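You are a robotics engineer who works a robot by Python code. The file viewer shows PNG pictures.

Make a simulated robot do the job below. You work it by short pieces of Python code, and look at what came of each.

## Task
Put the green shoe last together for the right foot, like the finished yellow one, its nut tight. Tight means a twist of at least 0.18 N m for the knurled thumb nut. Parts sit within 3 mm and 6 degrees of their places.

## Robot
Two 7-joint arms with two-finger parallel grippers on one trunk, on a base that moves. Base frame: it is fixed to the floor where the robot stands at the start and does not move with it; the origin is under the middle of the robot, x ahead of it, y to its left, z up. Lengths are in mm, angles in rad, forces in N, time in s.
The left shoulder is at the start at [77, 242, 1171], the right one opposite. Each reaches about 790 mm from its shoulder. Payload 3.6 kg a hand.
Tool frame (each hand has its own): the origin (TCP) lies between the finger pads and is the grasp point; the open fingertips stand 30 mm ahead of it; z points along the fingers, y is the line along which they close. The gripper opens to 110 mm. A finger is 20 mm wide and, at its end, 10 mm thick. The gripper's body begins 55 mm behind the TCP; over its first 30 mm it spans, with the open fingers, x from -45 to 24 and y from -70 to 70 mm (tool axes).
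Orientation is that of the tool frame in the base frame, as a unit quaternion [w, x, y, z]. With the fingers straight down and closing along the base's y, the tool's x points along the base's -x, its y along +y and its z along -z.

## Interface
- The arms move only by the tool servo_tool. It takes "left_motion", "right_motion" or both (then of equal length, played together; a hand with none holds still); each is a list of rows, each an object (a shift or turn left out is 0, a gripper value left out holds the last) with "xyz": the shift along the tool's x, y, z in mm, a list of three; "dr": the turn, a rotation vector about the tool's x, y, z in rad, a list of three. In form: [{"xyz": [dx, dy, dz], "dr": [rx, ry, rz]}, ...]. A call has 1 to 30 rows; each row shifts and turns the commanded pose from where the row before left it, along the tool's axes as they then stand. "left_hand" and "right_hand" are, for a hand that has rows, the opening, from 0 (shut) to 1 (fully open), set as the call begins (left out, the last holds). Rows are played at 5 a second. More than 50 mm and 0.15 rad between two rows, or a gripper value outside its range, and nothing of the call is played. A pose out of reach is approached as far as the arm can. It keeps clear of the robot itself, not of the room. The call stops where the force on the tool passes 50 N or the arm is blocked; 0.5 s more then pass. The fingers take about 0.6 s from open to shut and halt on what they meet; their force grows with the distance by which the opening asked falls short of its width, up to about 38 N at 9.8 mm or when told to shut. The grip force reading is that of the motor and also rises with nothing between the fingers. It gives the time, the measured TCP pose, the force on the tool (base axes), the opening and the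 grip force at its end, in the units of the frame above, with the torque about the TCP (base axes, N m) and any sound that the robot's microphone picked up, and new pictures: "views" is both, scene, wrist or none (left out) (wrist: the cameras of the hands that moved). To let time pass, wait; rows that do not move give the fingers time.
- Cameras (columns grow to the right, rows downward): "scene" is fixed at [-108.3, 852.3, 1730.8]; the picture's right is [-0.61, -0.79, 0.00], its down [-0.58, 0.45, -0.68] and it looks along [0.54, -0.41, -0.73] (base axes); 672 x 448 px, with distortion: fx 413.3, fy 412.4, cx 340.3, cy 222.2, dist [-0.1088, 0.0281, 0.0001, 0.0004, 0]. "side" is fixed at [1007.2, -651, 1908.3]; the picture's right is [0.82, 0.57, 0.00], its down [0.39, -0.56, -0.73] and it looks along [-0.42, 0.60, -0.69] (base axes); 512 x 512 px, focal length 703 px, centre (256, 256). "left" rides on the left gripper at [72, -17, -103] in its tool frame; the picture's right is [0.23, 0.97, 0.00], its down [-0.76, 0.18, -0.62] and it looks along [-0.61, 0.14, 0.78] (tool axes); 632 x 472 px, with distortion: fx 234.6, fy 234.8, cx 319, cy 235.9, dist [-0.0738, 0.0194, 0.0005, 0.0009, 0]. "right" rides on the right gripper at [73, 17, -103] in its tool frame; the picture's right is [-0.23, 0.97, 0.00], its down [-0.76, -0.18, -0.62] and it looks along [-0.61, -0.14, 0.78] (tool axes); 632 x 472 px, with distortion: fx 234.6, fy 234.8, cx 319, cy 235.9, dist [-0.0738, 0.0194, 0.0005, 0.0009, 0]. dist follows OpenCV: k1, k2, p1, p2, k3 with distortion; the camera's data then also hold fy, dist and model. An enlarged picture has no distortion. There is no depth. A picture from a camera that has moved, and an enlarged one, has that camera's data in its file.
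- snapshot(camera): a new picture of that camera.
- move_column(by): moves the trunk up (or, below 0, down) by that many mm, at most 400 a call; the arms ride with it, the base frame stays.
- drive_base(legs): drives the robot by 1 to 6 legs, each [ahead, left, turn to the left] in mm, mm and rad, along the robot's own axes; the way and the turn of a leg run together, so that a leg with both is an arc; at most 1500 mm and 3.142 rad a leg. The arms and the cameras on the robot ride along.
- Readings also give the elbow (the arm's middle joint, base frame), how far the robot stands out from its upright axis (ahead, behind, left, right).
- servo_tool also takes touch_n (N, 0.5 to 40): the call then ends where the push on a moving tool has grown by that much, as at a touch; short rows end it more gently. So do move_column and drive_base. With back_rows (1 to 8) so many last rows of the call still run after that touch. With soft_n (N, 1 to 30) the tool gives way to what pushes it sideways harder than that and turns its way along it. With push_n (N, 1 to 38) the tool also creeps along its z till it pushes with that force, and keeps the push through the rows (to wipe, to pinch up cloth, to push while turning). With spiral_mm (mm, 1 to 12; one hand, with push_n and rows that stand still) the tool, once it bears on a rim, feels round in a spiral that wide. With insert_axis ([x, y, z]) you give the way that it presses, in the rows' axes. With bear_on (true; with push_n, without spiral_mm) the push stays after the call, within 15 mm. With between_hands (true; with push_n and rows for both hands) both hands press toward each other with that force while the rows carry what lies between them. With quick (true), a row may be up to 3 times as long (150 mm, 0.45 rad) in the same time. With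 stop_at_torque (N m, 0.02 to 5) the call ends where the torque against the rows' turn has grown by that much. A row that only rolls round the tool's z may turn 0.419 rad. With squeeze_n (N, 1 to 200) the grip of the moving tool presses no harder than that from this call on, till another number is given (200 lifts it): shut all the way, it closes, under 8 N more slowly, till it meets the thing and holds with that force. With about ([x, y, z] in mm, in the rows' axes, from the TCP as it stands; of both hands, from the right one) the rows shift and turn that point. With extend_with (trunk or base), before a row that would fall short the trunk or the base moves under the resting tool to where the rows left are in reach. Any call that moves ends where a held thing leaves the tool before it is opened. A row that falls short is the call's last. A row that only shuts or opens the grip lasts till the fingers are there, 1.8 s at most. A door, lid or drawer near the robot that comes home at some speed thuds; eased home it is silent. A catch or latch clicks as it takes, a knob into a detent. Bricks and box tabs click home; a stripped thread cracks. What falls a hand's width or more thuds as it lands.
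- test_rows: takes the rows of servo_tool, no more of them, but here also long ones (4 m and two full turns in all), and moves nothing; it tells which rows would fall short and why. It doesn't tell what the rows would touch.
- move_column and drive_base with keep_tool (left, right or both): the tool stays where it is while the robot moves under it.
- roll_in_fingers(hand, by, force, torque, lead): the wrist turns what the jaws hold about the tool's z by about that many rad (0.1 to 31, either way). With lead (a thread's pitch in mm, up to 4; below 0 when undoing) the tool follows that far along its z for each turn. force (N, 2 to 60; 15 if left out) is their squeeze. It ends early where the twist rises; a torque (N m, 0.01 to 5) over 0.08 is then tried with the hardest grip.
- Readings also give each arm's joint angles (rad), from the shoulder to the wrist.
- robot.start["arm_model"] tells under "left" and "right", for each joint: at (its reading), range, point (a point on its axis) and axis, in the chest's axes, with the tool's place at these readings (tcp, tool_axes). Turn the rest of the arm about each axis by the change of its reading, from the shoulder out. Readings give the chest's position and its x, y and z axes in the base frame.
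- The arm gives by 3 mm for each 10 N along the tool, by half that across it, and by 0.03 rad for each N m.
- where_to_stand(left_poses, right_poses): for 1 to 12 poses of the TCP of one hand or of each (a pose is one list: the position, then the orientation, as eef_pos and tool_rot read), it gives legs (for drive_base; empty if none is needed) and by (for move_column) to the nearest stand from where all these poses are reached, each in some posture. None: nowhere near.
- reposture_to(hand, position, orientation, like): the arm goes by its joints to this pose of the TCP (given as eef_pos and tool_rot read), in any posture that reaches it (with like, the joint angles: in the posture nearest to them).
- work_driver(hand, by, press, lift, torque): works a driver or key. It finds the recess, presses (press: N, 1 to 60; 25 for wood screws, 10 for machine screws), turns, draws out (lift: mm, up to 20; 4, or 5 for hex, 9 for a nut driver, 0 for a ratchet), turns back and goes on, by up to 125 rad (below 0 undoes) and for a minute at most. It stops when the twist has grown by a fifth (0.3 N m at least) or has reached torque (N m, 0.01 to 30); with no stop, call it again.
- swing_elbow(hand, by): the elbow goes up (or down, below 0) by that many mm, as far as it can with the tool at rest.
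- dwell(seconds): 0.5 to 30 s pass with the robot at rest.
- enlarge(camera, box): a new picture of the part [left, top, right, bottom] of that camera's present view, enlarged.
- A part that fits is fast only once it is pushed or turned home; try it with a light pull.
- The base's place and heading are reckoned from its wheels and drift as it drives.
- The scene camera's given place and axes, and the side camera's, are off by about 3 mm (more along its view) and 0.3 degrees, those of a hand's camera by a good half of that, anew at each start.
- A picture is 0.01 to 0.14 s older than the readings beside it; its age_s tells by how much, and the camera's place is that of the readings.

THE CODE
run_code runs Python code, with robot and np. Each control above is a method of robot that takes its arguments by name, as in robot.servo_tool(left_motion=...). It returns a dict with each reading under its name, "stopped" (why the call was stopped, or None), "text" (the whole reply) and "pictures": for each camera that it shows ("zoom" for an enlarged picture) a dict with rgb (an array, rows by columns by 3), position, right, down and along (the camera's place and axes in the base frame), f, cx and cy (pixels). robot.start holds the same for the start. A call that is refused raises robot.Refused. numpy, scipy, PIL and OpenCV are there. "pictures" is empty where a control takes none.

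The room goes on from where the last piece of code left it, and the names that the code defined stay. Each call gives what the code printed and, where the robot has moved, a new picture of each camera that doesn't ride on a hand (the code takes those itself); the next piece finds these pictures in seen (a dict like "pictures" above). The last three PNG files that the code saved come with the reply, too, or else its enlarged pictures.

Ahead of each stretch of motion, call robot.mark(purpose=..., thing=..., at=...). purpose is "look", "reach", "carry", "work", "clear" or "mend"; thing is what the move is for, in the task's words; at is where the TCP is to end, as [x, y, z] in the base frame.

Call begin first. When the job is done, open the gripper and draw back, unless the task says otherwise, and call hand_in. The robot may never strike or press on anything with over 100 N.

Request:
begin()

```text
The code runs in /workdir/runs/start0.
time_s: 0.0
left_eef_pos: [367.3, 435.2, 1103.2]
left_tool_rot: [0.0, 0.0, 1.0, 0.0]
left_wrist_force: [-0.3, 0.4, 0.6]
left_ft_torque: [-0.02, -0.03, -0.01]
left_opening: 110.0
left_grip_force: 0.1
left_joint angles: [1.312, 1.471, -0.707, 2.018, 2.836, -2.644, 1.665]
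left_elbow: [129.3, 550.4, 1171.0]
right_eef_pos: [346.5, 34.8, 1065.1]
right_tool_rot: [0.0, 0.0, 1.0, 0.0]
right_wrist_force: [-0.2, 0.1, 0.3]
right_ft_torque: [0.0, 0.01, 0.01]
right_opening: 109.8
right_grip_force: 0.1
right_joint angles: [2.161, 0.122, -1.686, 1.906, 2.459, -1.655, 2.222]
right_elbow: [363.2, -250.0, 1297.9]
trunk travel left (down, up): [-288.0, 475.0]
robot x, y, heading: [-2.8, 0.3, -0.001]
stands out: [432.0, 270.0, 617.0, 311.0]
chest position: [57.9, 1.5, 1173.8]
chest axes: [[0.9872, 0.0, -0.1592], [0.0, 1.0, -0.0002], [0.1592, 0.0002, 0.9872]]
at 0 s; pictures: scene, side
```

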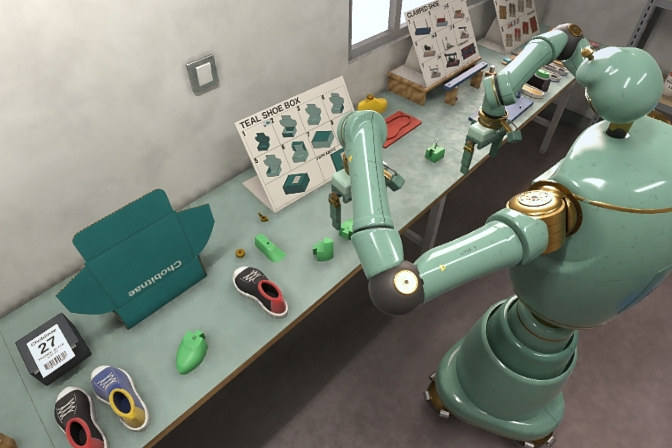

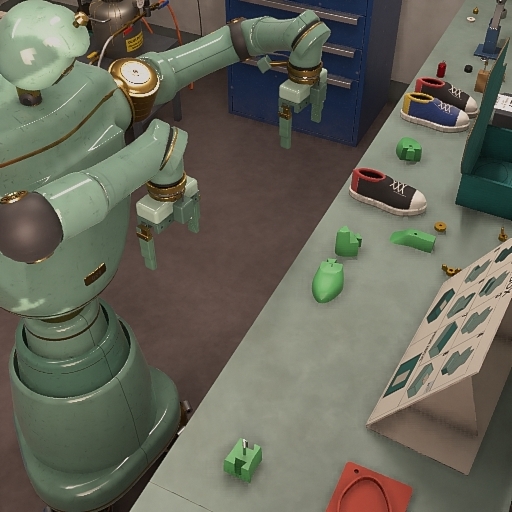

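```python
from PIL import Image
import cv2, json
print(robot.start.keys())
print({k:v for k,v in robot.start.items() if k not in('pictures','text')})
def save(p,name,scale=1):
    im=Image.fromarray(p['rgb'])
    if scale!=1: im=im.resize((int(im.width*scale),int(im.height*scale)),Image.LANCZOS)
    im.save(name)
Z={}
def zoom(cam,box,name):
    r=robot.enlarge(camera=cam,box=box)
    p=r['pictures']['zoom']; Z[name]=p; save(p,name+'.png')
    return p
p=zoom('side',[295,200,465,320],'a')
print({k:v for k,v in p.items() if k!='rgb'},p['rgb'].shape)
zoom('side',[200,415,290,505],'b')
zoom('scene',[340,80,460,180],'c')
```

```text
dict_keys(['stopped', 'text', 'time_s', 'left_eef_pos', 'left_tool_rot', 'left_wrist_force', 'left_ft_torque', 'left_opening', 'left_grip_force', 'left_joint angles', 'left_elbow', 'right_eef_pos', 'right_tool_rot', 'right_wrist_force', 'right_ft_torque', 'right_opening', 'right_grip_force', 'right_joint angles', 'right_elbow', 'trunk travel left (down, up)', 'robot x, y, heading', 'stands out', 'chest position', 'chest axes', 'pictures', 'arm_model'])
{'stopped': None, 'time_s': 0.0, 'left_eef_pos': [367.3, 435.2, 1103.2], 'left_tool_rot': [0.0, 0.0, 1.0, 0.0], 'left_wrist_force': [-0.3, 0.4, 0.6], 'left_ft_torque': [-0.02, -0.03, -0.01], 'left_opening': 110.0, 'left_grip_force': 0.1, 'left_joint angles': [1.312, 1.471, -0.707, 2.018, 2.836, -2.644, 1.665], 'left_elbow': [129.3, 550.4, 1171.0], 'right_eef_pos': [346.5, 34.8, 1065.1], 'right_tool_rot': [0.0, 0.0, 1.0, 0.0], 'right_wrist_force': [-0.2, 0.1, 0.3], 'right_ft_torque': [0.0, 0.01, 0.01], 'right_opening': 109.8, 'right_grip_force': 0.1, 'right_joint angles': [2.161, 0.122, -1.686, 1.906, 2.459, -1.655, 2.222], 'right_elbow': [363.2, -250.0, 1297.9], 'trunk travel left (down, up)': [-288.0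, 475.0], 'robot x, y, heading': [-2.8, 0.3, -0.001], 'stands out': [432.0, 270.0, 617.0, 311.0], 'chest position': [57.9, 1.5, 1173.8], 'chest axes': [[0.9872, 0.0, -0.1592], [0.0, 1.0, -0.0002], [0.1592, 0.0002, 0.9872]], 'arm_model': {'left': {'at': [1.31266, 1.47149, -0.70651, 2.0169, 2.83703, -2.64348, 1.66435], 'range': [[-1.15192, 2.96706], [-0.40143, 2.56563], [-2.56563, 2.56563], [0.03491, 2.51327], [-2.86234, 2.86234], [-2.86234, 2.86234], [-3.00197, 3.00197]], 'point': [[19.4, 173.4, 0.2], [19.4, 241.4, 0.2], [28.4, 334.6, -2.1], [73.2, 550.0, 9.1], [150.2, 530.5, 64.1], [286.7, 435.0, 167.1], [295.5, 435.0, 112.8]], 'axis': [[0.0, -1.0, -0.0002], [0.2548, -0.0002, 0.967], [-0.0958, -0.9951, 0.025], [0.5665, -0.0752, -0.8206], [-0.6971, 0.4874, -0.5259], [-0.9308, 0.08, 0.3568], [-0.159, -0.0004, 0.9873]], 'slides': [False, False, False, False, False, False, False], 'tcp': [316.9, 435.1, -20.5], 'tool_axes': [[-0.9873, -0.0008, -0.159], [-0.0009, 1.0, 0.0003], [0.159, 0.0004, -0.9873]]}, 'right': {'at': [2.16124, 0.12165, -1.68512, 1.9066, 2.45847, -1.65492, 2.22128], 'range': [[-1.15192, 2.96706], [-0.40143, 2.56563], [-2.56563, 2.56563], [0.03491, 2.51327], [-2.86234, 2.86234], [-2.86234, 2.86234], [-3.00197, 3.00197]], 'point': [[19.4, -173.9, 0.2], [19.4, -242.0, 0.1], [96.6, -253.3, 51.9], [281.4, -251.1, 171.8], [294.9, -155.5, 167.6], [272.0, 34.7, 126.9], [280.8, 34.7, 72.6]], 'axis': [[0.0, -1.0, -0.0002], [0.557, 0.0002, -0.8305], [0.8243, -0.1215, 0.5529], [-0.5419, 0.1131, 0.8328], [-0.117, 0.9711, -0.208], [0.7603, 0.5246, -0.383], [0.1602, 0.0005, -0.9871]], 'slides': [False, False, False, False, False, False, False], 'tcp': [302.4, 34.8, -60.7], 'tool_axes': [[-0.9871, 0.0, -0.1602], [-0.0001, 1.0, 0.0005], [0.1602, 0.0005, -0.9871]]}}}
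{'position': array([1007.2, -651. , 1908.3]), 'right': array([0.8207, 0.5714, 0.    ]), 'down': array([ 0.3924, -0.5636, -0.7269]), 'along': array([-0.4153,  0.5965, -0.6868]), 'f': 2118.3, 'cx': -117.5, 'cy': 244.0, 'age_s': 0.038} (512, 512, 3)
at 0 s; pictures: a.png, b.png, c.png
```

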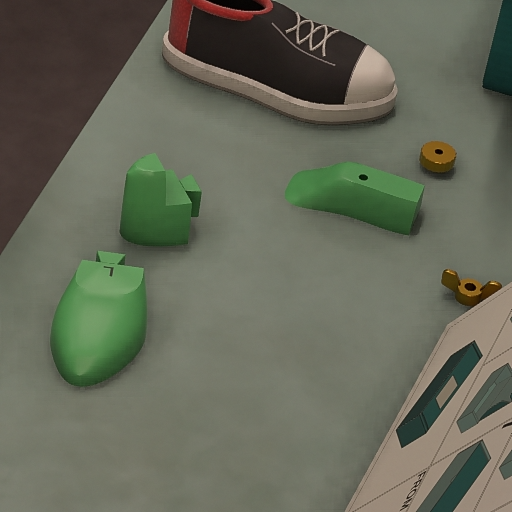

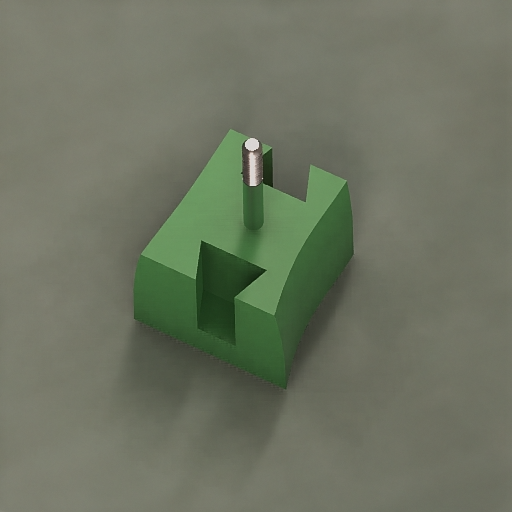

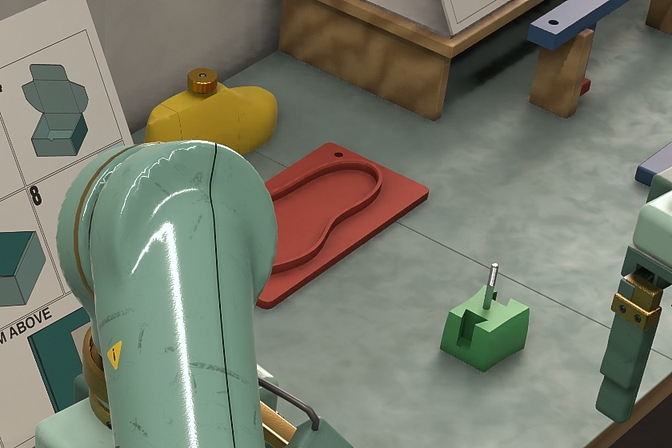

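```python
zoom('side',[380,120,440,180],'a')
zoom('scene',[155,320,235,380],'b')
zoom('scene',[220,200,360,290],'c')
```

```text
at 0 s; pictures: a.png, b.png, c.png
```

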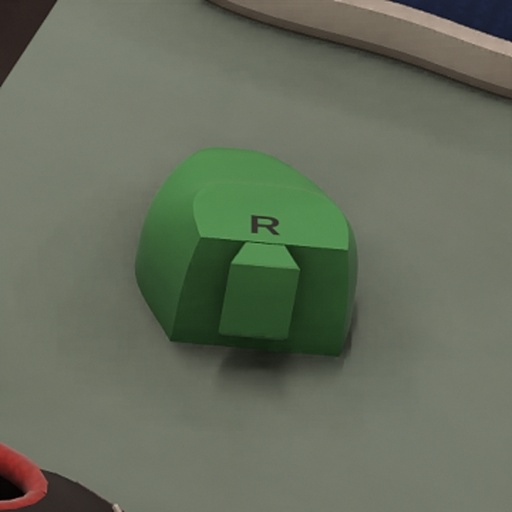

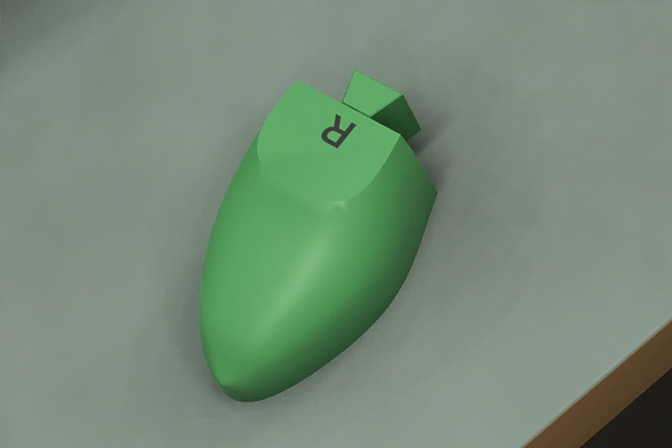

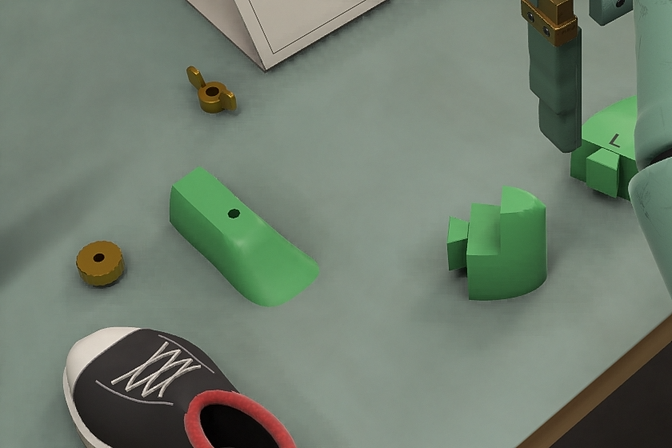

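```python
S={}
def snap(cam,name,scale=1):
    r=robot.snapshot(camera=cam)
    p=r['pictures'][cam]; S[name]=p; save(p,name+'.png',scale)
    return p
snap('left','l0',1.5);snap('right','r0',1.5)
zoom('scene',[345,85,400,125],'c')
```

```text
at 0 s; pictures: l0.png, r0.png, c.png
```

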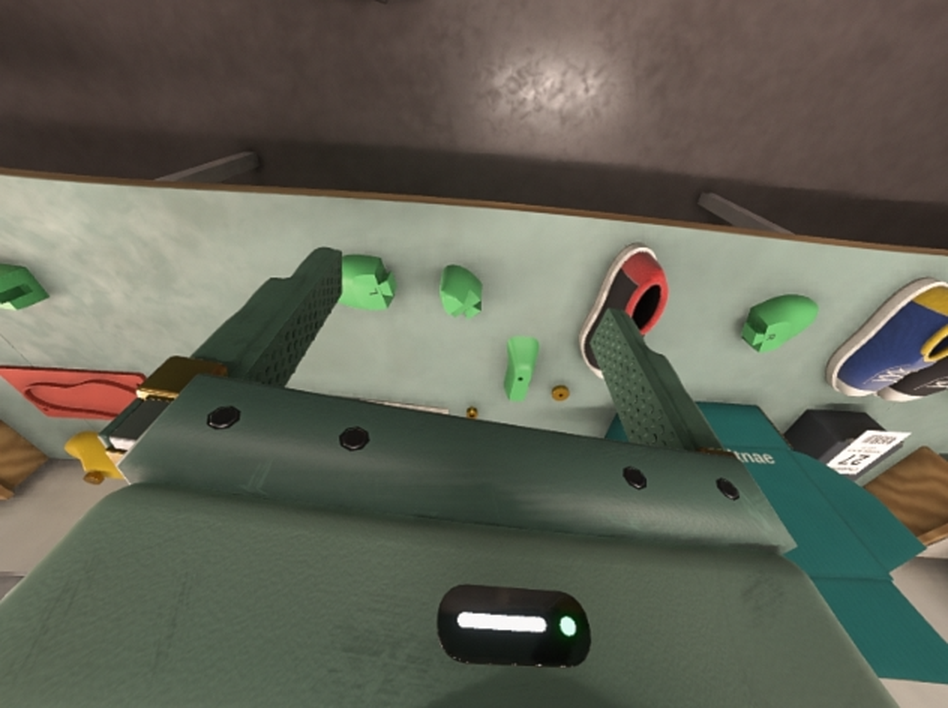

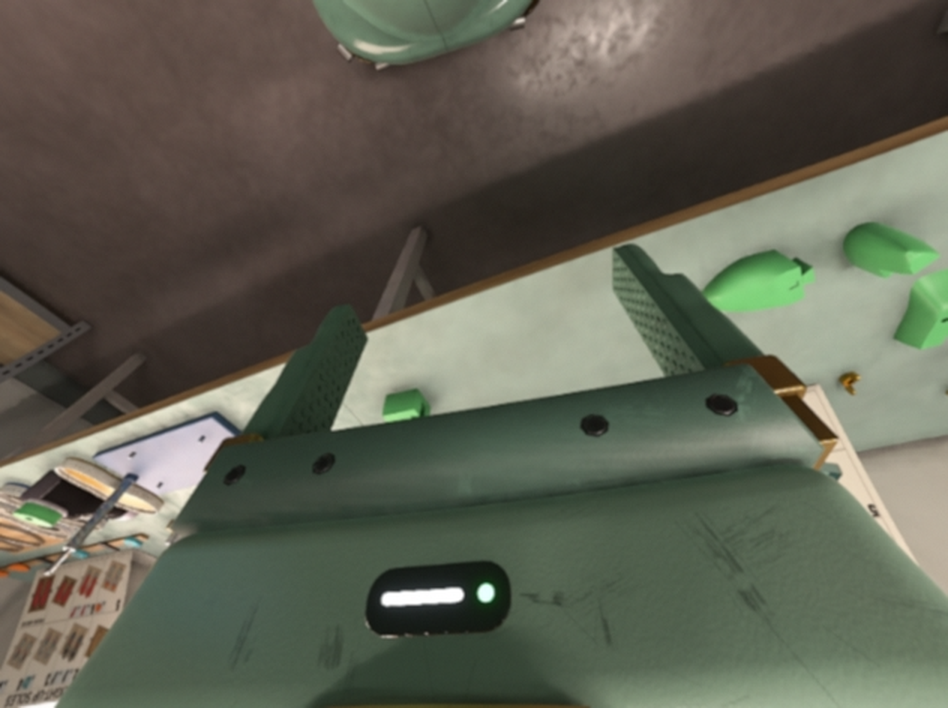

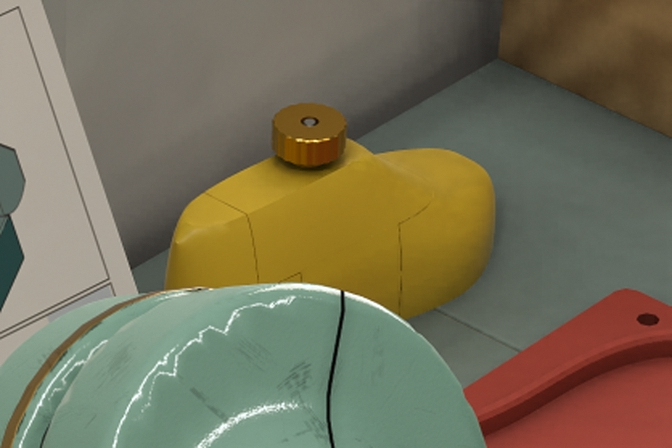

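```python
def ray(p,u,v):
    if 'dist' in p and p['dist'] is not None:
        K=np.array([[p['f'],0,p['cx']],[0,p.get('fy',p['f']),p['cy']],[0,0,1]])
        x,y=cv2.undistortPointsIter(np.array([[[u,v]]],float),K,np.array(p['dist'],float),None,None,(3,100,1e-9))[0,0]
    else:
        x=(u-p['cx'])/p['f'];y=(v-p['cy'])/p.get('fy',p['f'])
    d=np.array(p['right'])*x+np.array(p['down'])*y+np.array(p['along'])
    return np.array(p['position'],float),d/np.linalg.norm(d)
def proj(p,X):
    X=np.atleast_2d(np.array(X,float))-np.array(p['position'])
    c=np.stack([X@np.array(p['right']),X@np.array(p['down']),X@np.array(p['along'])],1)
    if 'dist' in p and p['dist'] is not None:
        K=np.array([[p['f'],0,p['cx']],[0,p.get('fy',p['f']),p['cy']],[0,0,1]])
        return cv2.projectPoints(c,np.zeros(3),np.zeros(3),K,np.array(p['dist'],float))[0][:,0]
    return np.stack([c[:,0]/c[:,2]*p['f']+p['cx'],c[:,1]/c[:,2]*p.get('fy',p['f'])+p['cy']],1)
def tri(*obs):
    A=np.zeros((3,3));b=np.zeros(3);R=[]
    for p,u,v in obs:
        o,d=ray(p,u,v);M=np.eye(3)-np.outer(d,d);A+=M;b+=M@o;R.append((o,M))
    X=np.linalg.solve(A,b)
    return X.round(1),[round(float(np.linalg.norm(M@(X-o))),1) for o,M in R]
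def onz(p,u,v,z):
    o,d=ray(p,u,v);return (o+d*(z-o[2])/d[2]).round(1)
zoom('side',[214,430,274,490],'mid_side')
p=zoom('scene',[412,135,457,165],'mid_scene')
print({k:v for k,v in p.items() if k!='rgb'})
print({k:v for k,v in S['l0'].items() if k!='rgb'})
zoom('right',[230,235,310,295],'mid_r')
```

```text
{'position': array([-108.3,  852.3, 1730.8]), 'right': array([-0.6074, -0.7944,  0.    ]), 'down': array([-0.5825,  0.4454, -0.6799]), 'along': array([ 0.5401, -0.413 , -0.7333]), 'f': 5918.9, 'cx': -1026.7, 'cy': 1270.9, 'age_s': 0.032}
{'position': array([ 294.5,  418.4, 1206. ]), 'right': array([-2.285e-01,  9.736e-01,  4.000e-04]), 'down': array([0.762 , 0.1785, 0.6225]), 'along': array([ 0.6059,  0.1425, -0.7826]), 'f': 234.6, 'cx': 319.0, 'cy': 235.9, 'fy': 234.8, 'dist': array([-0.0738,  0.0194,  0.0005,  0.0009,  0.    ]), 'model': 'radial', 'age_s': 0.033}
at 0 s; pictures: mid_side.png, mid_scene.png, mid_r.png
```

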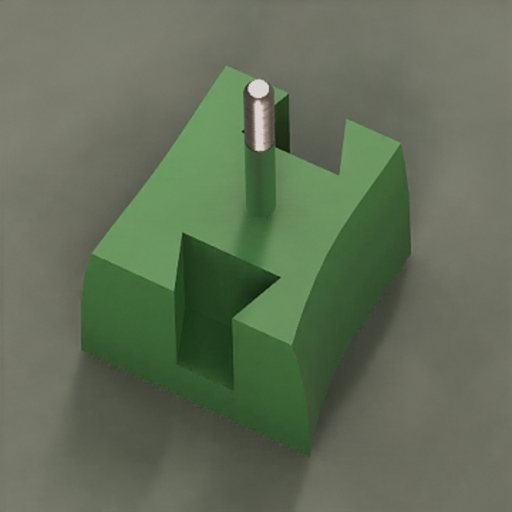

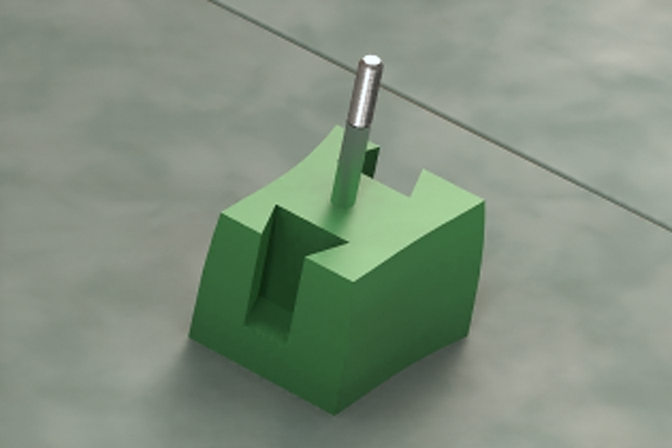

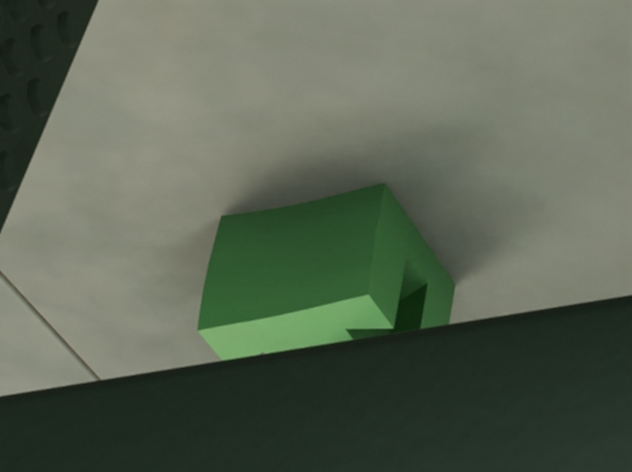

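```python
a=Z['mid_side'];b=Z['mid_scene'];c=Z['mid_r']
pts={'stud':((259,88),(371,60)),
'+y+x':((401,144),(221,212)),'+y-x':((227,66),(353,282)),'-y+x':((293,346),(335,126)),'-y-x':((93,254),(485,202)),
'+y mouth+x':((347,120),(261,234)),'+y mouth-x':((289,94),(306,257)),'+y in+x':((339,175),(276,205)),
'-y mouth+x':((233,319),(380,148)),'-y mouth-x':((174,291),(423,169)),'-y in-x':((183,233),(410,197))}
for k,(s,t) in pts.items(): print(k,tri((a,*s),(b,*t)))
print('bot +y-x',tri((b,334,415),(c,385,183)))
print('bot -y-x',tri((b,469,335),(c,222,216),(a,82,349)))
print('bot +y+x',tri((b,189,336),(c,455,284),(a,411,254)))
print('top +y-x',tri((b,353,282),(c,369,294),(a,227,66)))
zoom('side',[325,220,375,270],'heel_side')
zoom('scene',[300,233,348,265],'heel_scene')
zoom('left',[275,168,343,219],'heel_l')
```

```text
stud (array([ 627.1, -136.3,  882.3]), [1.5, 1.5])
+y+x (array([ 642.2, -109.5,  840.3]), [1.3, 1.3])
+y-x (array([ 603.1, -114.9,  840.4]), [1.4, 1.4])
-y+x (array([ 650.2, -158.1,  839.8]), [1.4, 1.4])
-y-x (array([ 605.9, -164.6,  839.9]), [1.3, 1.3])
+y mouth+x (array([ 630.1, -111.1,  840.2]), [1.3, 1.3])
+y mouth-x (array([ 617. , -113. ,  840.3]), [1.2, 1.2])
+y in+x (array([ 636. , -122.3,  840.3]), [1.3, 1.3])
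-y mouth+x (array([ 637. , -160.2,  839.9]), [1.3, 1.3])
-y mouth-x (array([ 624.1, -162. ,  840.3]), [1.4, 1.4])
-y in-x (array([ 618.1, -150.8,  840.5]), [1.3, 1.3])
bot +y-x (array([ 604. , -117.8,  797.5]), [0.0, 0.0])
bot -y-x (array([ 602.3, -165.5,  801. ]), [1.3, 0.4, 1.2])
bot +y+x (array([ 644.8, -109.5,  800.8]), [1.3, 0.4, 1.2])
top +y-x (array([ 603.2, -115.3,  840.6]), [1.5, 0.5, 1.2])
at 0 s; pictures: heel_side.png, heel_scene.png, heel_l.png
```

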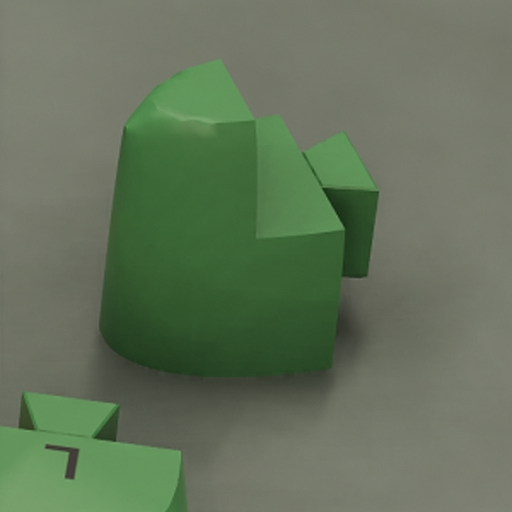

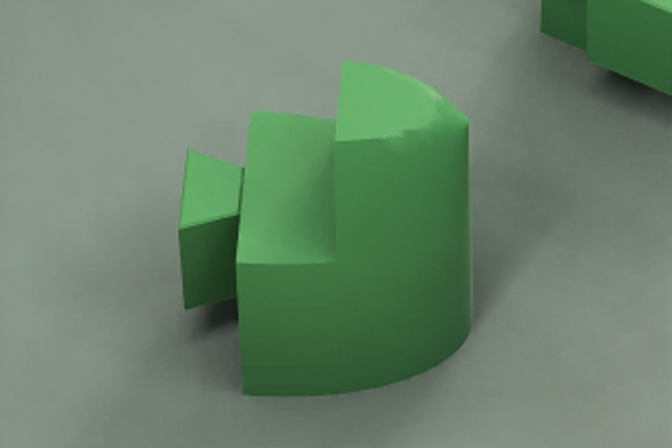

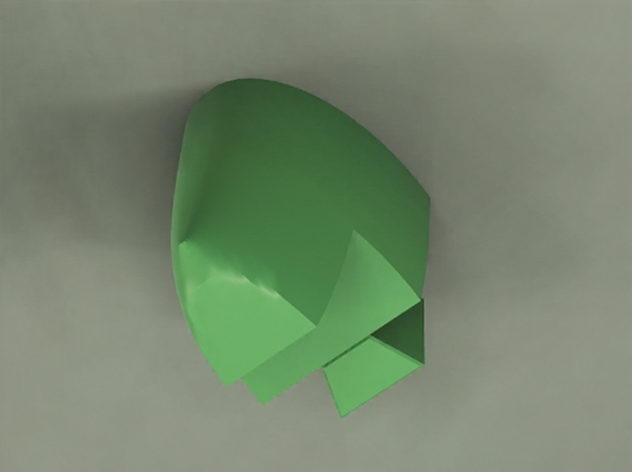

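```python
a=Z['heel_side'];b=Z['heel_scene'];c=Z['heel_l']
pts={'back top':((126,126),(468,122),(183,243)),
'top A(+y)':((220,60),(336,140),(317,325)),'top B(-y)':((254,120),(343,61),(226,386)),
'step A':((279,116),(237,262),(421,299)),'step B':((343,229),(252,111),(264,404)),
'tail A':((345,132),(179,229),(423,364)),'tail B':((377,189),(188,149),(342,417)),
'neck A':((304,153),(240,213),(372,336)),'neck B':((323,186),(244,168),(323,368))}
H={}
for k,(s,t,u) in pts.items():
    H[k]=tri((a,*s),(b,*t),(c,*u))[0];print(k,tri((a,*s),(b,*t),(c,*u)),tri((a,*s),(b,*t)))
print('botA',tri((b,244,394),(c,430,199)), onz(b,244,394,800),onz(c,430,199,800))
print('botB',onz(a,332,367,800))
zoom('side',[385,125,433,173],'toe_side')
zoom('scene',[155,324,233,376],'toe_scene')
zoom('left',[482,186,558,243],'toe_l')
```

```text
back top (array([482.5, 422.6, 865. ]), [0.8, 1.4, 1.1]) (array([482.1, 423.5, 864.8]), [0.9, 0.9])
top A(+y) (array([490.8, 448.5, 869.9]), [0.8, 1.2, 0.8]) (array([490.6, 449.2, 869.9]), [0.9, 0.9])
top B(-y) (array([506.9, 435.1, 869.9]), [0.8, 1.4, 1.2]) (array([506.4, 436.1, 869.7]), [0.8, 0.8])
step A (array([497. , 469.3, 841.6]), [0.7, 1.1, 0.8]) (array([496.8, 469.9, 841.6]), [0.8, 0.8])
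step B (array([527.1, 444.3, 841.8]), [0.8, 1.2, 0.9]) (array([526.8, 445. , 841.6]), [0.9, 0.9])
tail A (array([511.5, 473.3, 841.1]), [0.6, 1.1, 0.9]) (array([511.1, 474.1, 841. ]), [0.7, 0.7])
tail B (array([526.8, 460.2, 841.6]), [0.8, 1.2, 0.9]) (array([526.5, 461. , 841.5]), [0.8, 0.8])
neck A (array([507.3, 461.8, 841.3]), [0.5, 0.8, 0.6]) (array([507.1, 462.2, 841.2]), [0.5, 0.5])
neck B (array([516.4, 454.2, 841.5]), [0.6, 1.0, 1.0]) (array([516. , 454.9, 841.3]), [0.6, 0.6])
botA (array([497.3, 470.8, 799.3]), [0.1, 0.1]) [497.  471.1 800. ] [496.8 470.6 800. ]
botB [527.8 445.  800. ]
at 0 s; pictures: toe_side.png, toe_scene.png, toe_l.png
```

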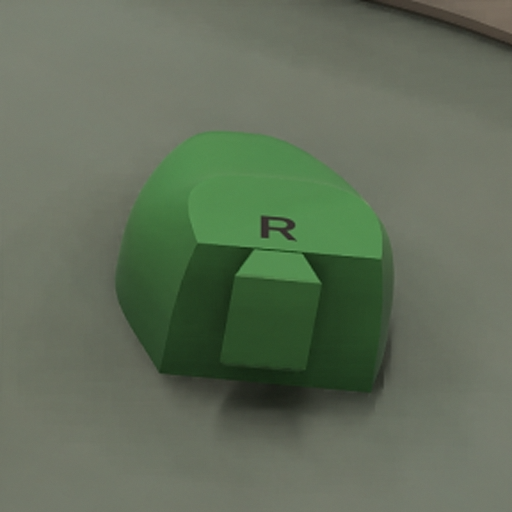

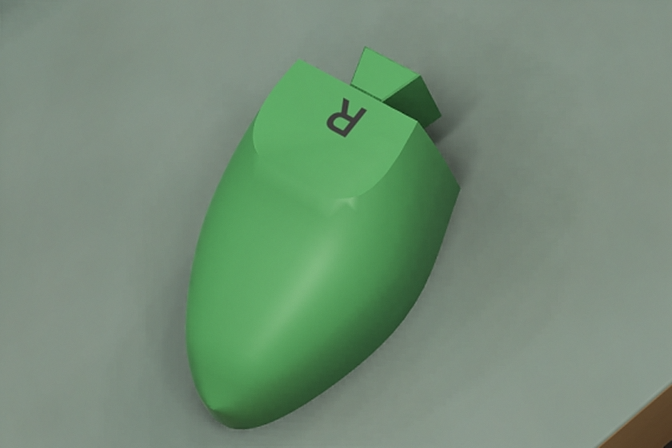

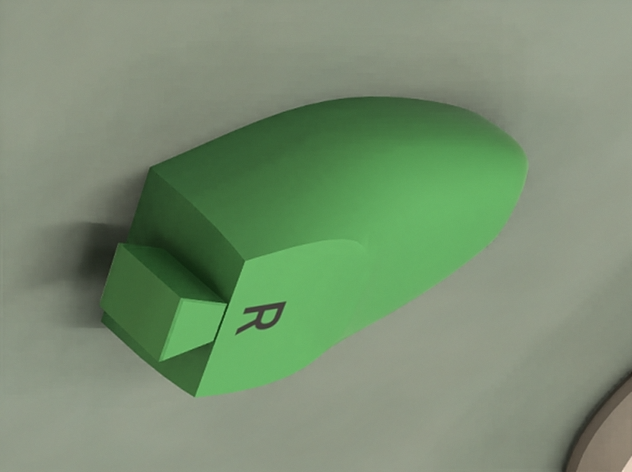

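```python
a=Z['toe_side'];b=Z['toe_scene'];c=Z['toe_l']
pts={'topA(-x)':((197,241),(416,121),(245,261)),'topB(+x)':((382,258),(302,60),(196,397)),
'tailA':((236,275),(421,76),(180,298)),'tailB':((320,282),(365,47),(160,361)),
'neckA':((254,251),(384,101),(225,304)),'neckB':((302,254),(352,84),(214,341)),
'botA':((161,372),(460,187),(151,168))}
T={}
for k,(s,t,u) in pts.items():
    T[k]=tri((a,*s),(b,*t),(c,*u))[0];print(k,tri((a,*s),(b,*t),(c,*u)),tri((a,*s),(b,*t)))
print('tailbotA',tri((a,221,362),(b,441,115),(c,119,243)))
print('botB',tri((a,372,390),(c,101,321)))
print('tip',onz(b,213,410,812),onz(c,527,168,812))
zoom('side',[385,212,445,272],'top_side')
zoom('scene',[228,226,294,270],'top_scene')
zoom('left',[315,218,391,275],'top_l')
```

```text
topA(-x) (array([444.9, 837.6, 843.3]), [0.6, 0.5, 0.3]) (array([444.7, 837.7, 843.4]), [0.5, 0.5])
topB(+x) (array([484.7, 856.8, 843.1]), [0.3, 0.7, 0.5]) (array([484.6, 856.8, 842.8]), [0.5, 0.5])
tailA (array([458.5, 830.7, 842.4]), [0.2, 0.3, 0.4]) (array([458.3, 830.8, 842.4]), [0.0, 0.0])
tailB (array([476.9, 839.8, 842.7]), [0.4, 0.2, 0.3]) (array([476.8, 839.9, 842.5]), [0.2, 0.2])
neckA (array([457.5, 842.8, 842.5]), [0.2, 0.2, 0.4]) (array([457.4, 842.8, 842.3]), [0.0, 0.0])
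neckB (array([468., 848., 843.]), [0.4, 0.1, 0.4]) (array([467.9, 847.9, 842.7]), [0.1, 0.1])
botA (array([441.8, 835.8, 803.9]), [0.4, 0.2, 0.2]) (array([441.8, 835.8, 803.7]), [0.3, 0.3])
tailbotA (array([458.8, 830.7, 816.8]), [0.4, 0.3, 0.1])
botB (array([488.4, 858.3, 803.9]), [0.1, 0.1])
tip [417.3 920.5 812. ] [416.3 923.7 812. ]
at 0 s; pictures: top_side.png, top_scene.png, top_l.png
```

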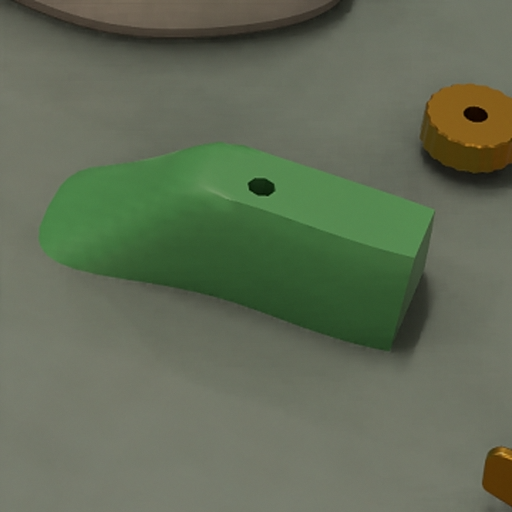

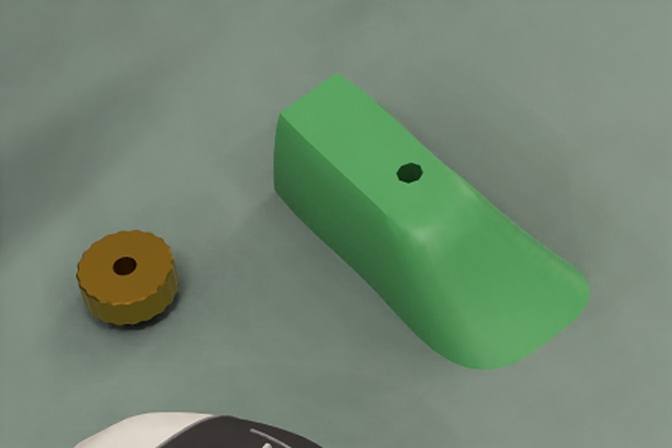

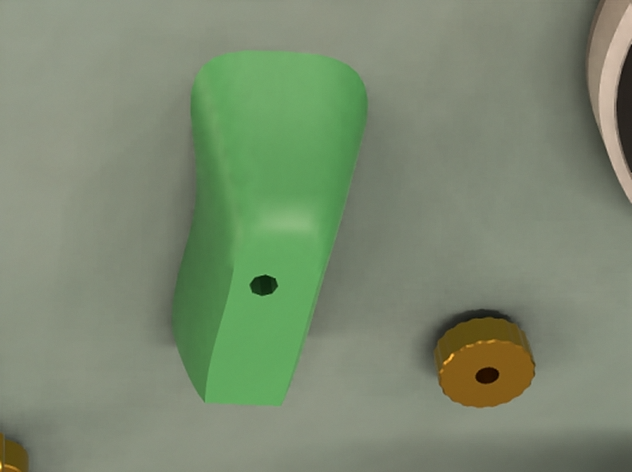

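```python
a=Z['top_side'];b=Z['top_scene'];c=Z['top_l']
pts={'hole':((261.5,186.5),(410,172.5),(263.5,285)),'back top +y':((434,210),(280,113),(283,405)),'back top -y':((415,257),(338,73),(206,402)),
'nut':((475.5,114),(124.5,265.5),(487,375))}
P={}
for k,(s,t,u) in pts.items():
    P[k]=tri((a,*s),(b,*t),(c,*u))[0];print(k,tri((a,*s),(b,*t),(c,*u)),tri((a,*s),(b,*t)))
print('back bot -y',onz(a,390,350,801),onz(c,175,340,801),'+y',onz(b,275,190,801))
print('front',[onz(c,*q,801) for q in [(192,95),(215,56),(275,50),(335,58),(367,100)]])
print('front',[onz(b,*q,801) for q in [(430,350),(480,370),(545,342),(588,305),(585,275)]])
print('nut rim',[onz(c,*q,812) for q in [(438,378),(536,372)]])
sc=robot.start['pictures']['scene'];sd=robot.start['pictures']['side']
print('edge',[onz(sd,*q,800) for q in [(133,510),(250,333),(350,180),(455,15)]])
print('edge',[onz(sc,*q,800) for q in [(145,445),(355,266),(460,177)]])
print('L toe',onz(sd,322,303,805),onz(sd,331,262,840))
print('shoe',onz(sd,352,185,800),onz(sd,425,210,800))
print('sign',onz(sd,367,425,800),onz(sd,470,473,800),onz(sc,276,212,800))
print('red',onz(sd,347,463,805),onz(sd,411,487,805),onz(sc,421,123,805))
print('yellow',onz(sc,371,97,880))
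zoom('left',[20,275,100,335],'yel_l')
zoom('scene',[330,20,600,200],'b')
zoom('side',[0,250,262,512],'c')
```

```text
hole (array([615.8, 557. , 830.2]), [0.5, 0.9, 0.9]) (array([615.4, 557.6, 830. ]), [0.3, 0.3])
back top +y (array([657.8, 575.4, 830. ]), [0.5, 0.6, 0.6]) (array([657.5, 575.8, 829.7]), [0.3, 0.3])
back top -y (array([661.5, 554.5, 830.1]), [0.3, 0.7, 0.8]) (array([661.1, 555. , 829.7]), [0.0, 0.0])
nut (array([646.2, 634.1, 816.4]), [0.4, 0.7, 0.8]) (array([645.8, 634.6, 816.2]), [0.2, 0.2])
back bot -y [662.  548.8 801. ] [668.  548.4 801. ] +y [657.1 582.9 801. ]
front [array([581.2, 528.5, 801. ]), array([567.8, 530.8, 801. ]), array([562.4, 545.3, 801. ]), array([561.3, 561.1, 801. ]), array([572.3, 573.7, 801. ])]
front [array([579.2, 577.2, 801. ]), array([564.6, 569.7, 801. ]), array([561.9, 550. , 801. ]), array([565.8, 533.3, 801. ]), array([575.5, 528.1, 801. ])]
nut rim [array([655.2, 622.7, 812. ]), array([646.5, 649.3, 812. ])]
edge [array([ 520.2, -308.8,  800. ]), array([458.6, 115.4, 800. ]), array([373.1, 686. , 800. ]), array([ 203.2, 1757.4,  800. ])]
edge [array([ 315.9, 1049.9,  800. ]), array([419.2, 397.2, 800. ]), array([ 495.6, -130.4,  800. ])]
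L toe [539.  267.9 805. ] [507. 355. 840.]
shoe [387.7 670.4 800. ] [584.6 685.1 800. ]
sign [760.8  58.2 800. ] [953.   74.6 800. ] [735.3 462.4 800. ]
red [770. -33. 805.] [881.3 -10.5 805. ] [ 807.4 -252.6  805. ]
yellow [ 983.4 -135.7  880. ]
at 0 s; pictures: yel_l.png, b.png, c.png
```

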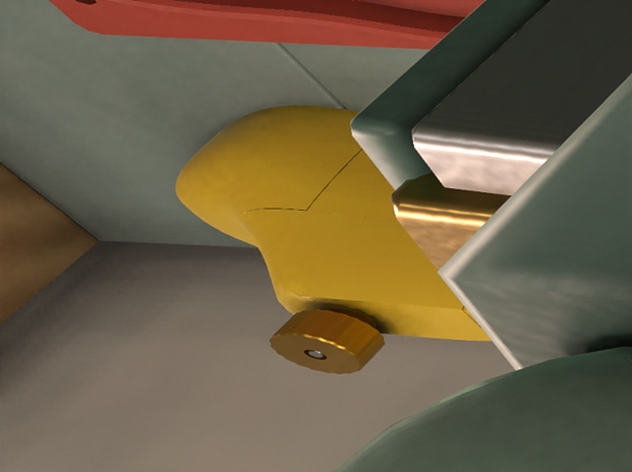

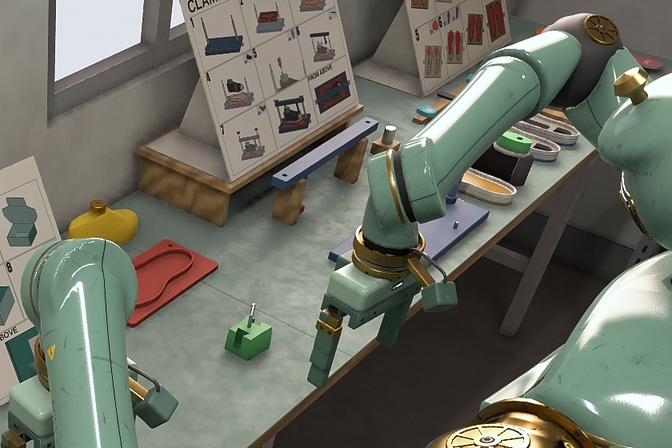

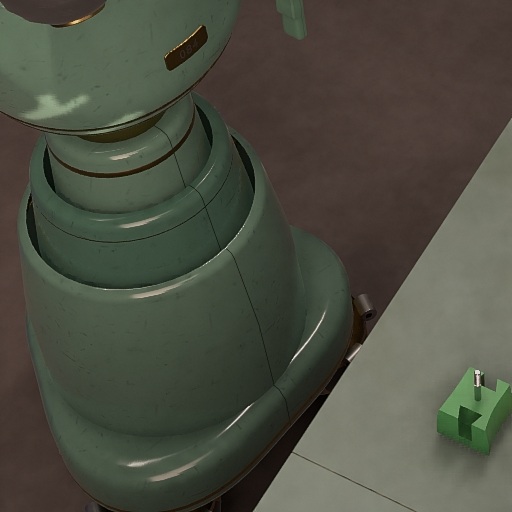

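```python
r0=S['r0'];l0=S['l0']
print('leg foot',onz(r0,418/1.5,229/1.5,0),onz(l0,255/1.5,158/1.5,0),tri((r0,418/1.5,229/1.5),(l0,255/1.5,158/1.5)))
print('leg foot2',onz(l0,705/1.5,197/1.5,0),'leg3',onz(r0,138/1.5,358/1.5,0))
print('base front',[onz(r0,u/1.5,v/1.5,100) for u,v in [(345,50),(380,66),(450,52),(520,27)]])
print('base side cam',[onz(sd,u,v,60) for u,v in [(190,408),(183,432)]])
print('base scene cam',[onz(sc,u,v,60) for u,v in [(427,395),(435,376),(445,420),(540,445)]])
# belly silhouette seen from scene cam, at y=0 plane
def ony(p,u,v,y):
    o,d=ray(p,u,v);return (o+d*(y-o[1])/d[1]).round(0)
print([ony(sc,u,v,0) for u,v in [(580,140),(560,170),(512,270),(516,295),(505,305),(480,325),(450,355)]])
zoom('scene',[400,100,672,448],'a')
zoom('right',[150,0,450,230],'b')
zoom('side',[0,0,400,400],'c')
```

```text
leg foot [ 616.3 -236.6    0. ] [ 623.8 -225.3    0. ] (array([ 632.5, -247.9,  -43.8]), [3.2, 3.2])
leg foot2 [ 406.2 1219.5    0. ] leg3 [  852.2 -1680.7     0. ]
base front [array([ 130.8, -242.4,  100. ]), array([ 180.6, -172.8,  100. ]), array([195.3,  -0.4, 100. ]), array([187.5, 169.1, 100. ])]
base side cam [array([114.7, 271.3,  60. ]), array([151.2, 192. ,  60. ])]
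base scene cam [array([152.2, 212.5,  60. ]), array([188.7, 129.5,  60. ]), array([ 37.1, 227.4,  60. ]), array([-260.8,   11.7,   60. ])]
[array([ 147.,    0., 1218.]), array([ 158.,    0., 1125.]), array([153.,   0., 736.]), array([107.,   0., 655.]), array([121.,   0., 578.]), array([164.,   0., 384.]), array([219.,   0.,  38.])]
at 0 s; pictures: a.png, b.png, c.png
```

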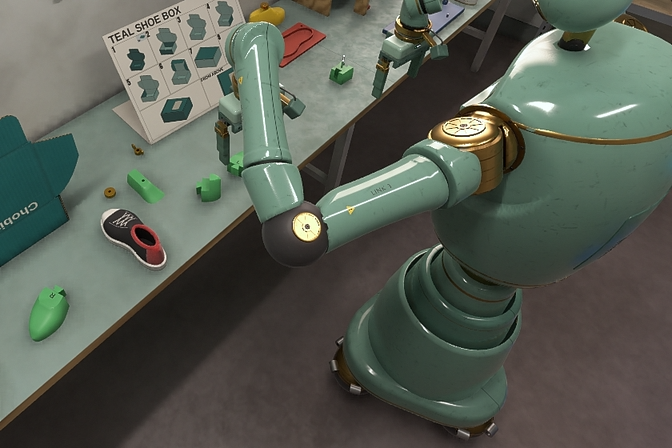

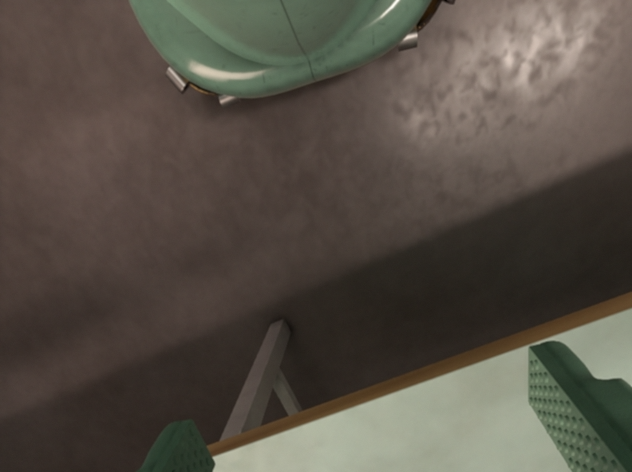

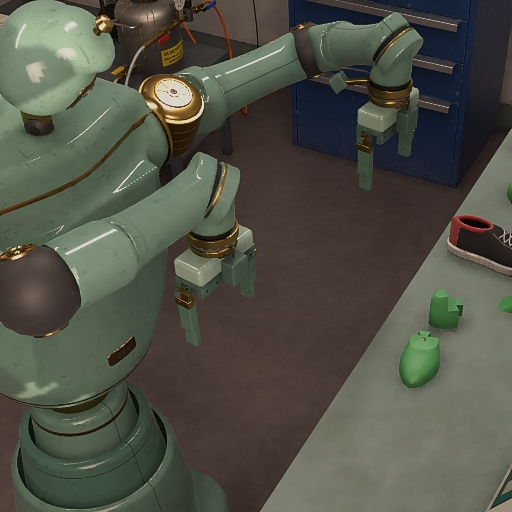

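```python
from scipy.spatial.transform import Rotation as Rot
from scipy.optimize import least_squares
AM=robot.start['arm_model']
def fk(h,q):
    m=AM[h];R=np.eye(3);t=np.zeros(3);pts=[]
    for i in range(7):
        p=np.array(m['point'][i]);a=np.array(m['axis'][i]);a=a/np.linalg.norm(a)
        pts.append(R@p+t)
        Ri=Rot.from_rotvec(a*(q[i]-m['at'][i])).as_matrix()
        t=R@(p-Ri@p)+t;R=R@Ri
    return R@np.array(m['tcp'])+t,R@np.array(m['tool_axes']).T,pts
CH0=np.array(robot.start['chest position']);CA0=np.array(robot.start['chest axes']).T
p,R,pp=fk('left',robot.start['left_joint angles']);print(CH0+CA0@p,(CA0@R).round(3))
def Rz(a): return Rot.from_rotvec([0,0,a]).as_matrix()
def Rdown(psi):
    a=np.radians(psi);x=np.array([np.cos(a),np.sin(a),0]);z=np.array([0,0,-1.]);return np.stack([x,np.cross(z,x),z],1)
def chest(st,dz=0):
    return np.array([st[0],st[1],dz])+Rz(st[2])@(CH0+[2.8,0,0]),Rz(st[2])@CA0
def ik(h,q0,pos,Rt,st,dz=0):
    c,A=chest(st,dz);pl=A.T@(np.array(pos)-c);Rl=A.T@Rt;rg=np.array(AM[h]['range']);q0=np.clip(q0,rg[:,0]+.011,rg[:,1]-.011)
    def f(q):
        p,R,_=fk(h,q);return np.r_[(p-pl),300*Rot.from_matrix(R@Rl.T).as_rotvec(),5*(q-q0)]
    s=least_squares(f,q0,bounds=(rg[:,0]+.01,rg[:,1]-.01),max_nfev=30)
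    return s.x,np.linalg.norm(s.fun[:6]),c+A@fk(h,s.x)[2][3]
def sim(h,q,way):
    for (p0,a0,s0,_),(p1,a1,s1,name) in zip(way[:-1],way[1:]):
        e=0
        for u in np.linspace(0,1,9)[1:]:
            q,er,el=ik(h,q,np.array(p0)*(1-u)+np.array(p1)*u,Rdown(a0*(1-u)+a1*u),np.array(s0)*(1-u)+np.array(s1)*u);e=max(e,er)
        print(name,q.round(2),round(e,1),el.round(0))
    return q
s0=(0,0,0);s1=(110,170,0);s2=(165,-20,0)
way=[((367,435,1103),180,s0,''),((477,605,1103),180,s1,'drv'),((448,876,835),296,s1,'toe'),((470,800,960),270,s1,'up'),((525,610,960),270,s2,'drv'),((635,-196,835),98,s2,'toe place'),
((504,449,835),50,s2,'heel'),((622,-100,835),-82,s2,'heel place'),((625,558,835),10,s2,'top'),((626,-130,875),98,s2,'top place'),((646,634,835),180,s2,'nut'),((627,-137,915),120,s2,'nut place')]
sim('left',np.array(robot.start['left_joint angles']),way)
```

```text
[ 367.48767089  436.48423752 1102.62740063] [[-1.    -0.    -0.001]
 [-0.     1.     0.002]
 [ 0.001  0.002 -1.   ]]
drv [ 1.31  1.48 -0.7   2.03  2.83 -2.63  1.66] 0.0 [ 241.  722. 1172.]
toe [ 0.99  1.5  -1.31  1.04  2.16 -1.33  1.89] 0.2 [ 233.  722. 1142.]
up [ 1.14  1.67 -1.12  1.5   2.17 -1.74  1.94] 0.0 [ 192.  726. 1185.]
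drv [ 1.14  1.67 -1.12  1.5   2.17 -1.74  1.94] 0.0 [ 247.  536. 1185.]
toe place [ 1.36 -0.39 -1.56  0.81  1.74 -1.71  0.31] 14.3 [ 504.   77. 1072.]
heel [ 1.21  1.6  -1.57  2.    1.72 -1.3  -1.45] 0.1 [ 263.  536. 1161.]
heel place [ 1.34 -0.06 -1.54  1.27  1.76 -1.83 -2.65] 0.1 [ 531.  174. 1054.]
top [ 1.24  1.26 -1.39  1.21  1.96 -1.48 -2.6 ] 0.1 [ 355.  512. 1118.]
top place [ 1.54 -0.16 -1.69  1.19  1.95 -1.71  0.46] 0.1 [ 542.  143. 1111.]
nut [ 1.39  1.04 -1.6   0.57  2.18 -1.49 -0.06] 0.5 [ 417.  478. 1109.]
nut place [ 1.62 -0.18 -1.65  1.2   2.04 -1.77  0.89] 0.2 [ 545.  139. 1135.]
at 0 s; pictures: none, as the robot has not moved
```

```python
def quat(R):
    q=Rot.from_matrix(R).as_quat();return [float(q[3]),float(q[0]),float(q[1]),float(q[2])]
def Rq(q): return Rot.from_quat([q[1],q[2],q[3],q[0]]).as_matrix()
def pose(p,R): return [float(x) for x in p]+quat(R)
def Rtilt(psi,t): return Rdown(psi)@Rot.from_rotvec([0,np.radians(t),0]).as_matrix()
Rh=Rtilt(98,62);print(Rh.round(2))
LP=[pose((635,-196,835),Rdown(98)),pose((504,449,835),Rdown(50)),pose((622,-100,835),Rdown(-82)),pose((625,558,835),Rdown(10)),pose((626,-130,875),Rdown(98)),pose((646,634,835),Rdown(180)),pose((627,-137,915),Rdown(120))]
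print(robot.where_to_stand(left_poses=LP,right_poses=[pose((637,-206,828),Rh)])['text'])
print(robot.where_to_stand(left_poses=[pose((448,876,835),Rdown(296))])['text'])
print(robot.where_to_stand(left_poses=LP+[pose((448,876,835),Rdown(296))])['text'])
for s2 in [(185,10,-0.2),(185,10,-0.3)]:
    s1=(120,150,0)
    way=[((367,435,1103),180,s0,''),((487,585,1103),180,s1,'drv'),((448,876,835),296,s1,'toe'),((470,800,960),270,s1,'up'),((600,400,960),230,s2,'drv'),((635,-196,835),98,s2,'toe place'),
    ((504,449,835),50,s2,'heel'),((622,-100,835),-82,s2,'heel place'),((625,558,835),10,s2,'top'),((626,-130,875),98,s2,'top place'),((646,634,835),180,s2,'nut'),((627,-137,915),150,s2,'nut place'),((627,-137,915),30,s2,'nut place')]
    sim('left',np.array(robot.start['left_joint angles']),way)
    q=np.array(robot.start['right_joint angles']);c,A=chest(s2);p0,R0,_=fk('right',q);p0=c+A@p0;R0=A@R0
    for p1,R1 in [((600,-380,980),Rtilt(110,40)),((637,-206,828),Rh)]:
        rv=Rot.from_matrix(R0.T@R1).as_rotvec()
        for u in np.linspace(0,1,9)[1:]:
            q,e,el=ik('right',q,p0*(1-u)+u*np.array(p1),R0@Rot.from_rotvec(rv*u).as_matrix(),s2)
        print('R',q.round(2),round(e,1),el.round(0));p0=np.array(p1);R0=R1
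```

```text
[[-0.07  0.99 -0.12]
 [ 0.46  0.14  0.87]
 [ 0.88  0.   -0.47]]
legs: [[150.0, 0.0, 0.0], [0.0, 0.0, -0.262]]
by: -100.0
legs: [[75.0, 300.0, 0.0]]
by: 0.0
legs: None
by: None
drv [ 1.31  1.48 -0.7   2.03  2.83 -2.63  1.66] 0.0 [ 251.  702. 1172.]
toe [ 1.    1.48 -1.34  0.93  2.21 -1.35  1.79] 0.2 [ 247.  701. 1138.]
up [ 1.15  1.69 -1.14  1.44  2.18 -1.73  1.87] 0.0 [ 199.  706. 1186.]
drv [ 1.15  1.76 -1.14  2.16  2.09 -1.67  2.  ] 0.0 [ 352.  542. 1199.]
toe place [ 1.23 -0.24 -1.31  0.99  1.59 -1.94  0.56] 0.2 [ 550.   81. 1035.]
heel [ 0.84  1.92 -1.49  2.2   1.54 -0.92 -1.42] 0.2 [ 325.  539. 1234.]
heel place [ 1.23  0.13 -1.42  1.51  1.72 -1.98 -2.39] 0.1 [ 585.  187. 1025.]
top [ 0.97  1.66 -1.38  1.52  2.   -1.19 -2.6 ] 0.1 [ 378.  538. 1175.]
top place [ 1.45  0.05 -1.56  1.43  1.88 -1.86  0.75] 0.1 [ 603.  158. 1084.]
nut [ 1.24  1.54 -1.62  1.1   2.18 -1.29  0.06] 0.2 [ 407.  530. 1151.]
nut place [ 1.58  0.03 -1.59  1.44  2.01 -1.84  1.67] 0.1 [ 611.  152. 1123.]
nut place [ 1.37  0.01 -1.33  1.44  1.93 -2.17 -0.31] 0.0 [ 595.  148. 1067.]
R [ 1.62  1.   -1.54  1.4   2.85 -1.96  2.05] 0.4 [ 354. -522. 1150.]
R [ 1.17  0.65 -1.45  1.2   2.8  -1.4   1.74] 0.0 [ 405. -448. 1031.]
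drv [ 1.31  1.48 -0.7   2.03  2.83 -2.63  1.66] 0.0 [ 251.  702. 1172.]
toe [ 1.    1.48 -1.34  0.93  2.21 -1.35  1.79] 0.2 [ 247.  701. 1138.]
up [ 1.15  1.69 -1.14  1.44  2.18 -1.73  1.87] 0.0 [ 199.  706. 1186.]
drv [ 1.17  1.96 -1.24  2.21  2.07 -1.54  1.9 ] 0.0 [ 351.  526. 1228.]
toe place [ 1.23 -0.07 -1.33  1.17  1.65 -1.96  0.68] 0.2 [ 581.   88. 1030.]
heel [ 0.82  2.04 -1.63  2.21  1.5  -0.75 -1.48] 0.2 [ 350.  518. 1260.]
heel place [ 1.24  0.27 -1.43  1.63  1.74 -1.95 -2.31] 0.1 [ 612.  189. 1030.]
top [ 1.03  1.8  -1.56  1.54  2.06 -1.06 -2.7 ] 0.1 [ 395.  524. 1198.]
top place [ 1.46  0.19 -1.57  1.56  1.89 -1.84  0.83] 0.2 [ 629.  159. 1087.]
nut [ 1.31  1.67 -1.8   1.12  2.26 -1.2  -0.03] 0.2 [ 421.  519. 1166.]
nut place [ 1.6   0.17 -1.61  1.57  2.01 -1.82  1.75] 0.2 [ 636.  151. 1128.]
nut place [ 1.38  0.15 -1.34  1.57  1.96 -2.15 -0.22] 0.0 [ 621.  150. 1069.]
R [ 1.59  0.81 -1.48  1.27  2.85 -2.05  2.08] 0.4 [ 353. -509. 1140.]
R [ 1.16  0.46 -1.38  1.04  2.75 -1.54  1.81] 0.0 [ 394. -425. 1018.]
at 0 s; pictures: scene, side
```

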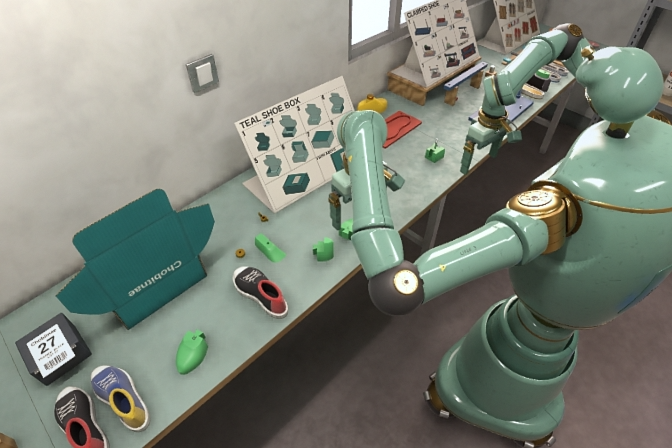

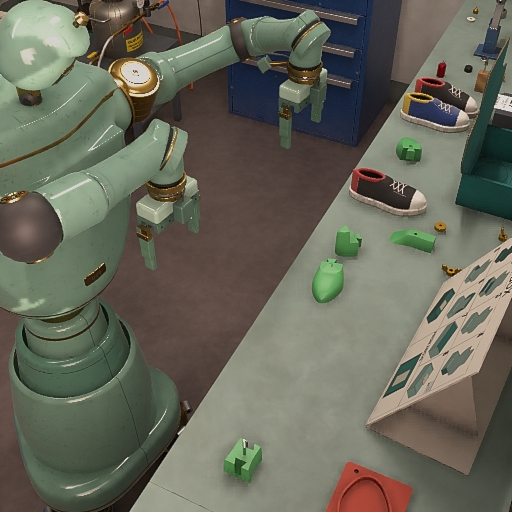

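```python
zoom('scene',[40,160,340,360],'box_sc')
zoom('side',[282,30,512,260],'box_sd')
zoom('left',[330,210,632,436],'box_l')
```

```text
at 0 s; pictures: box_sc.png, box_sd.png, box_l.png
```

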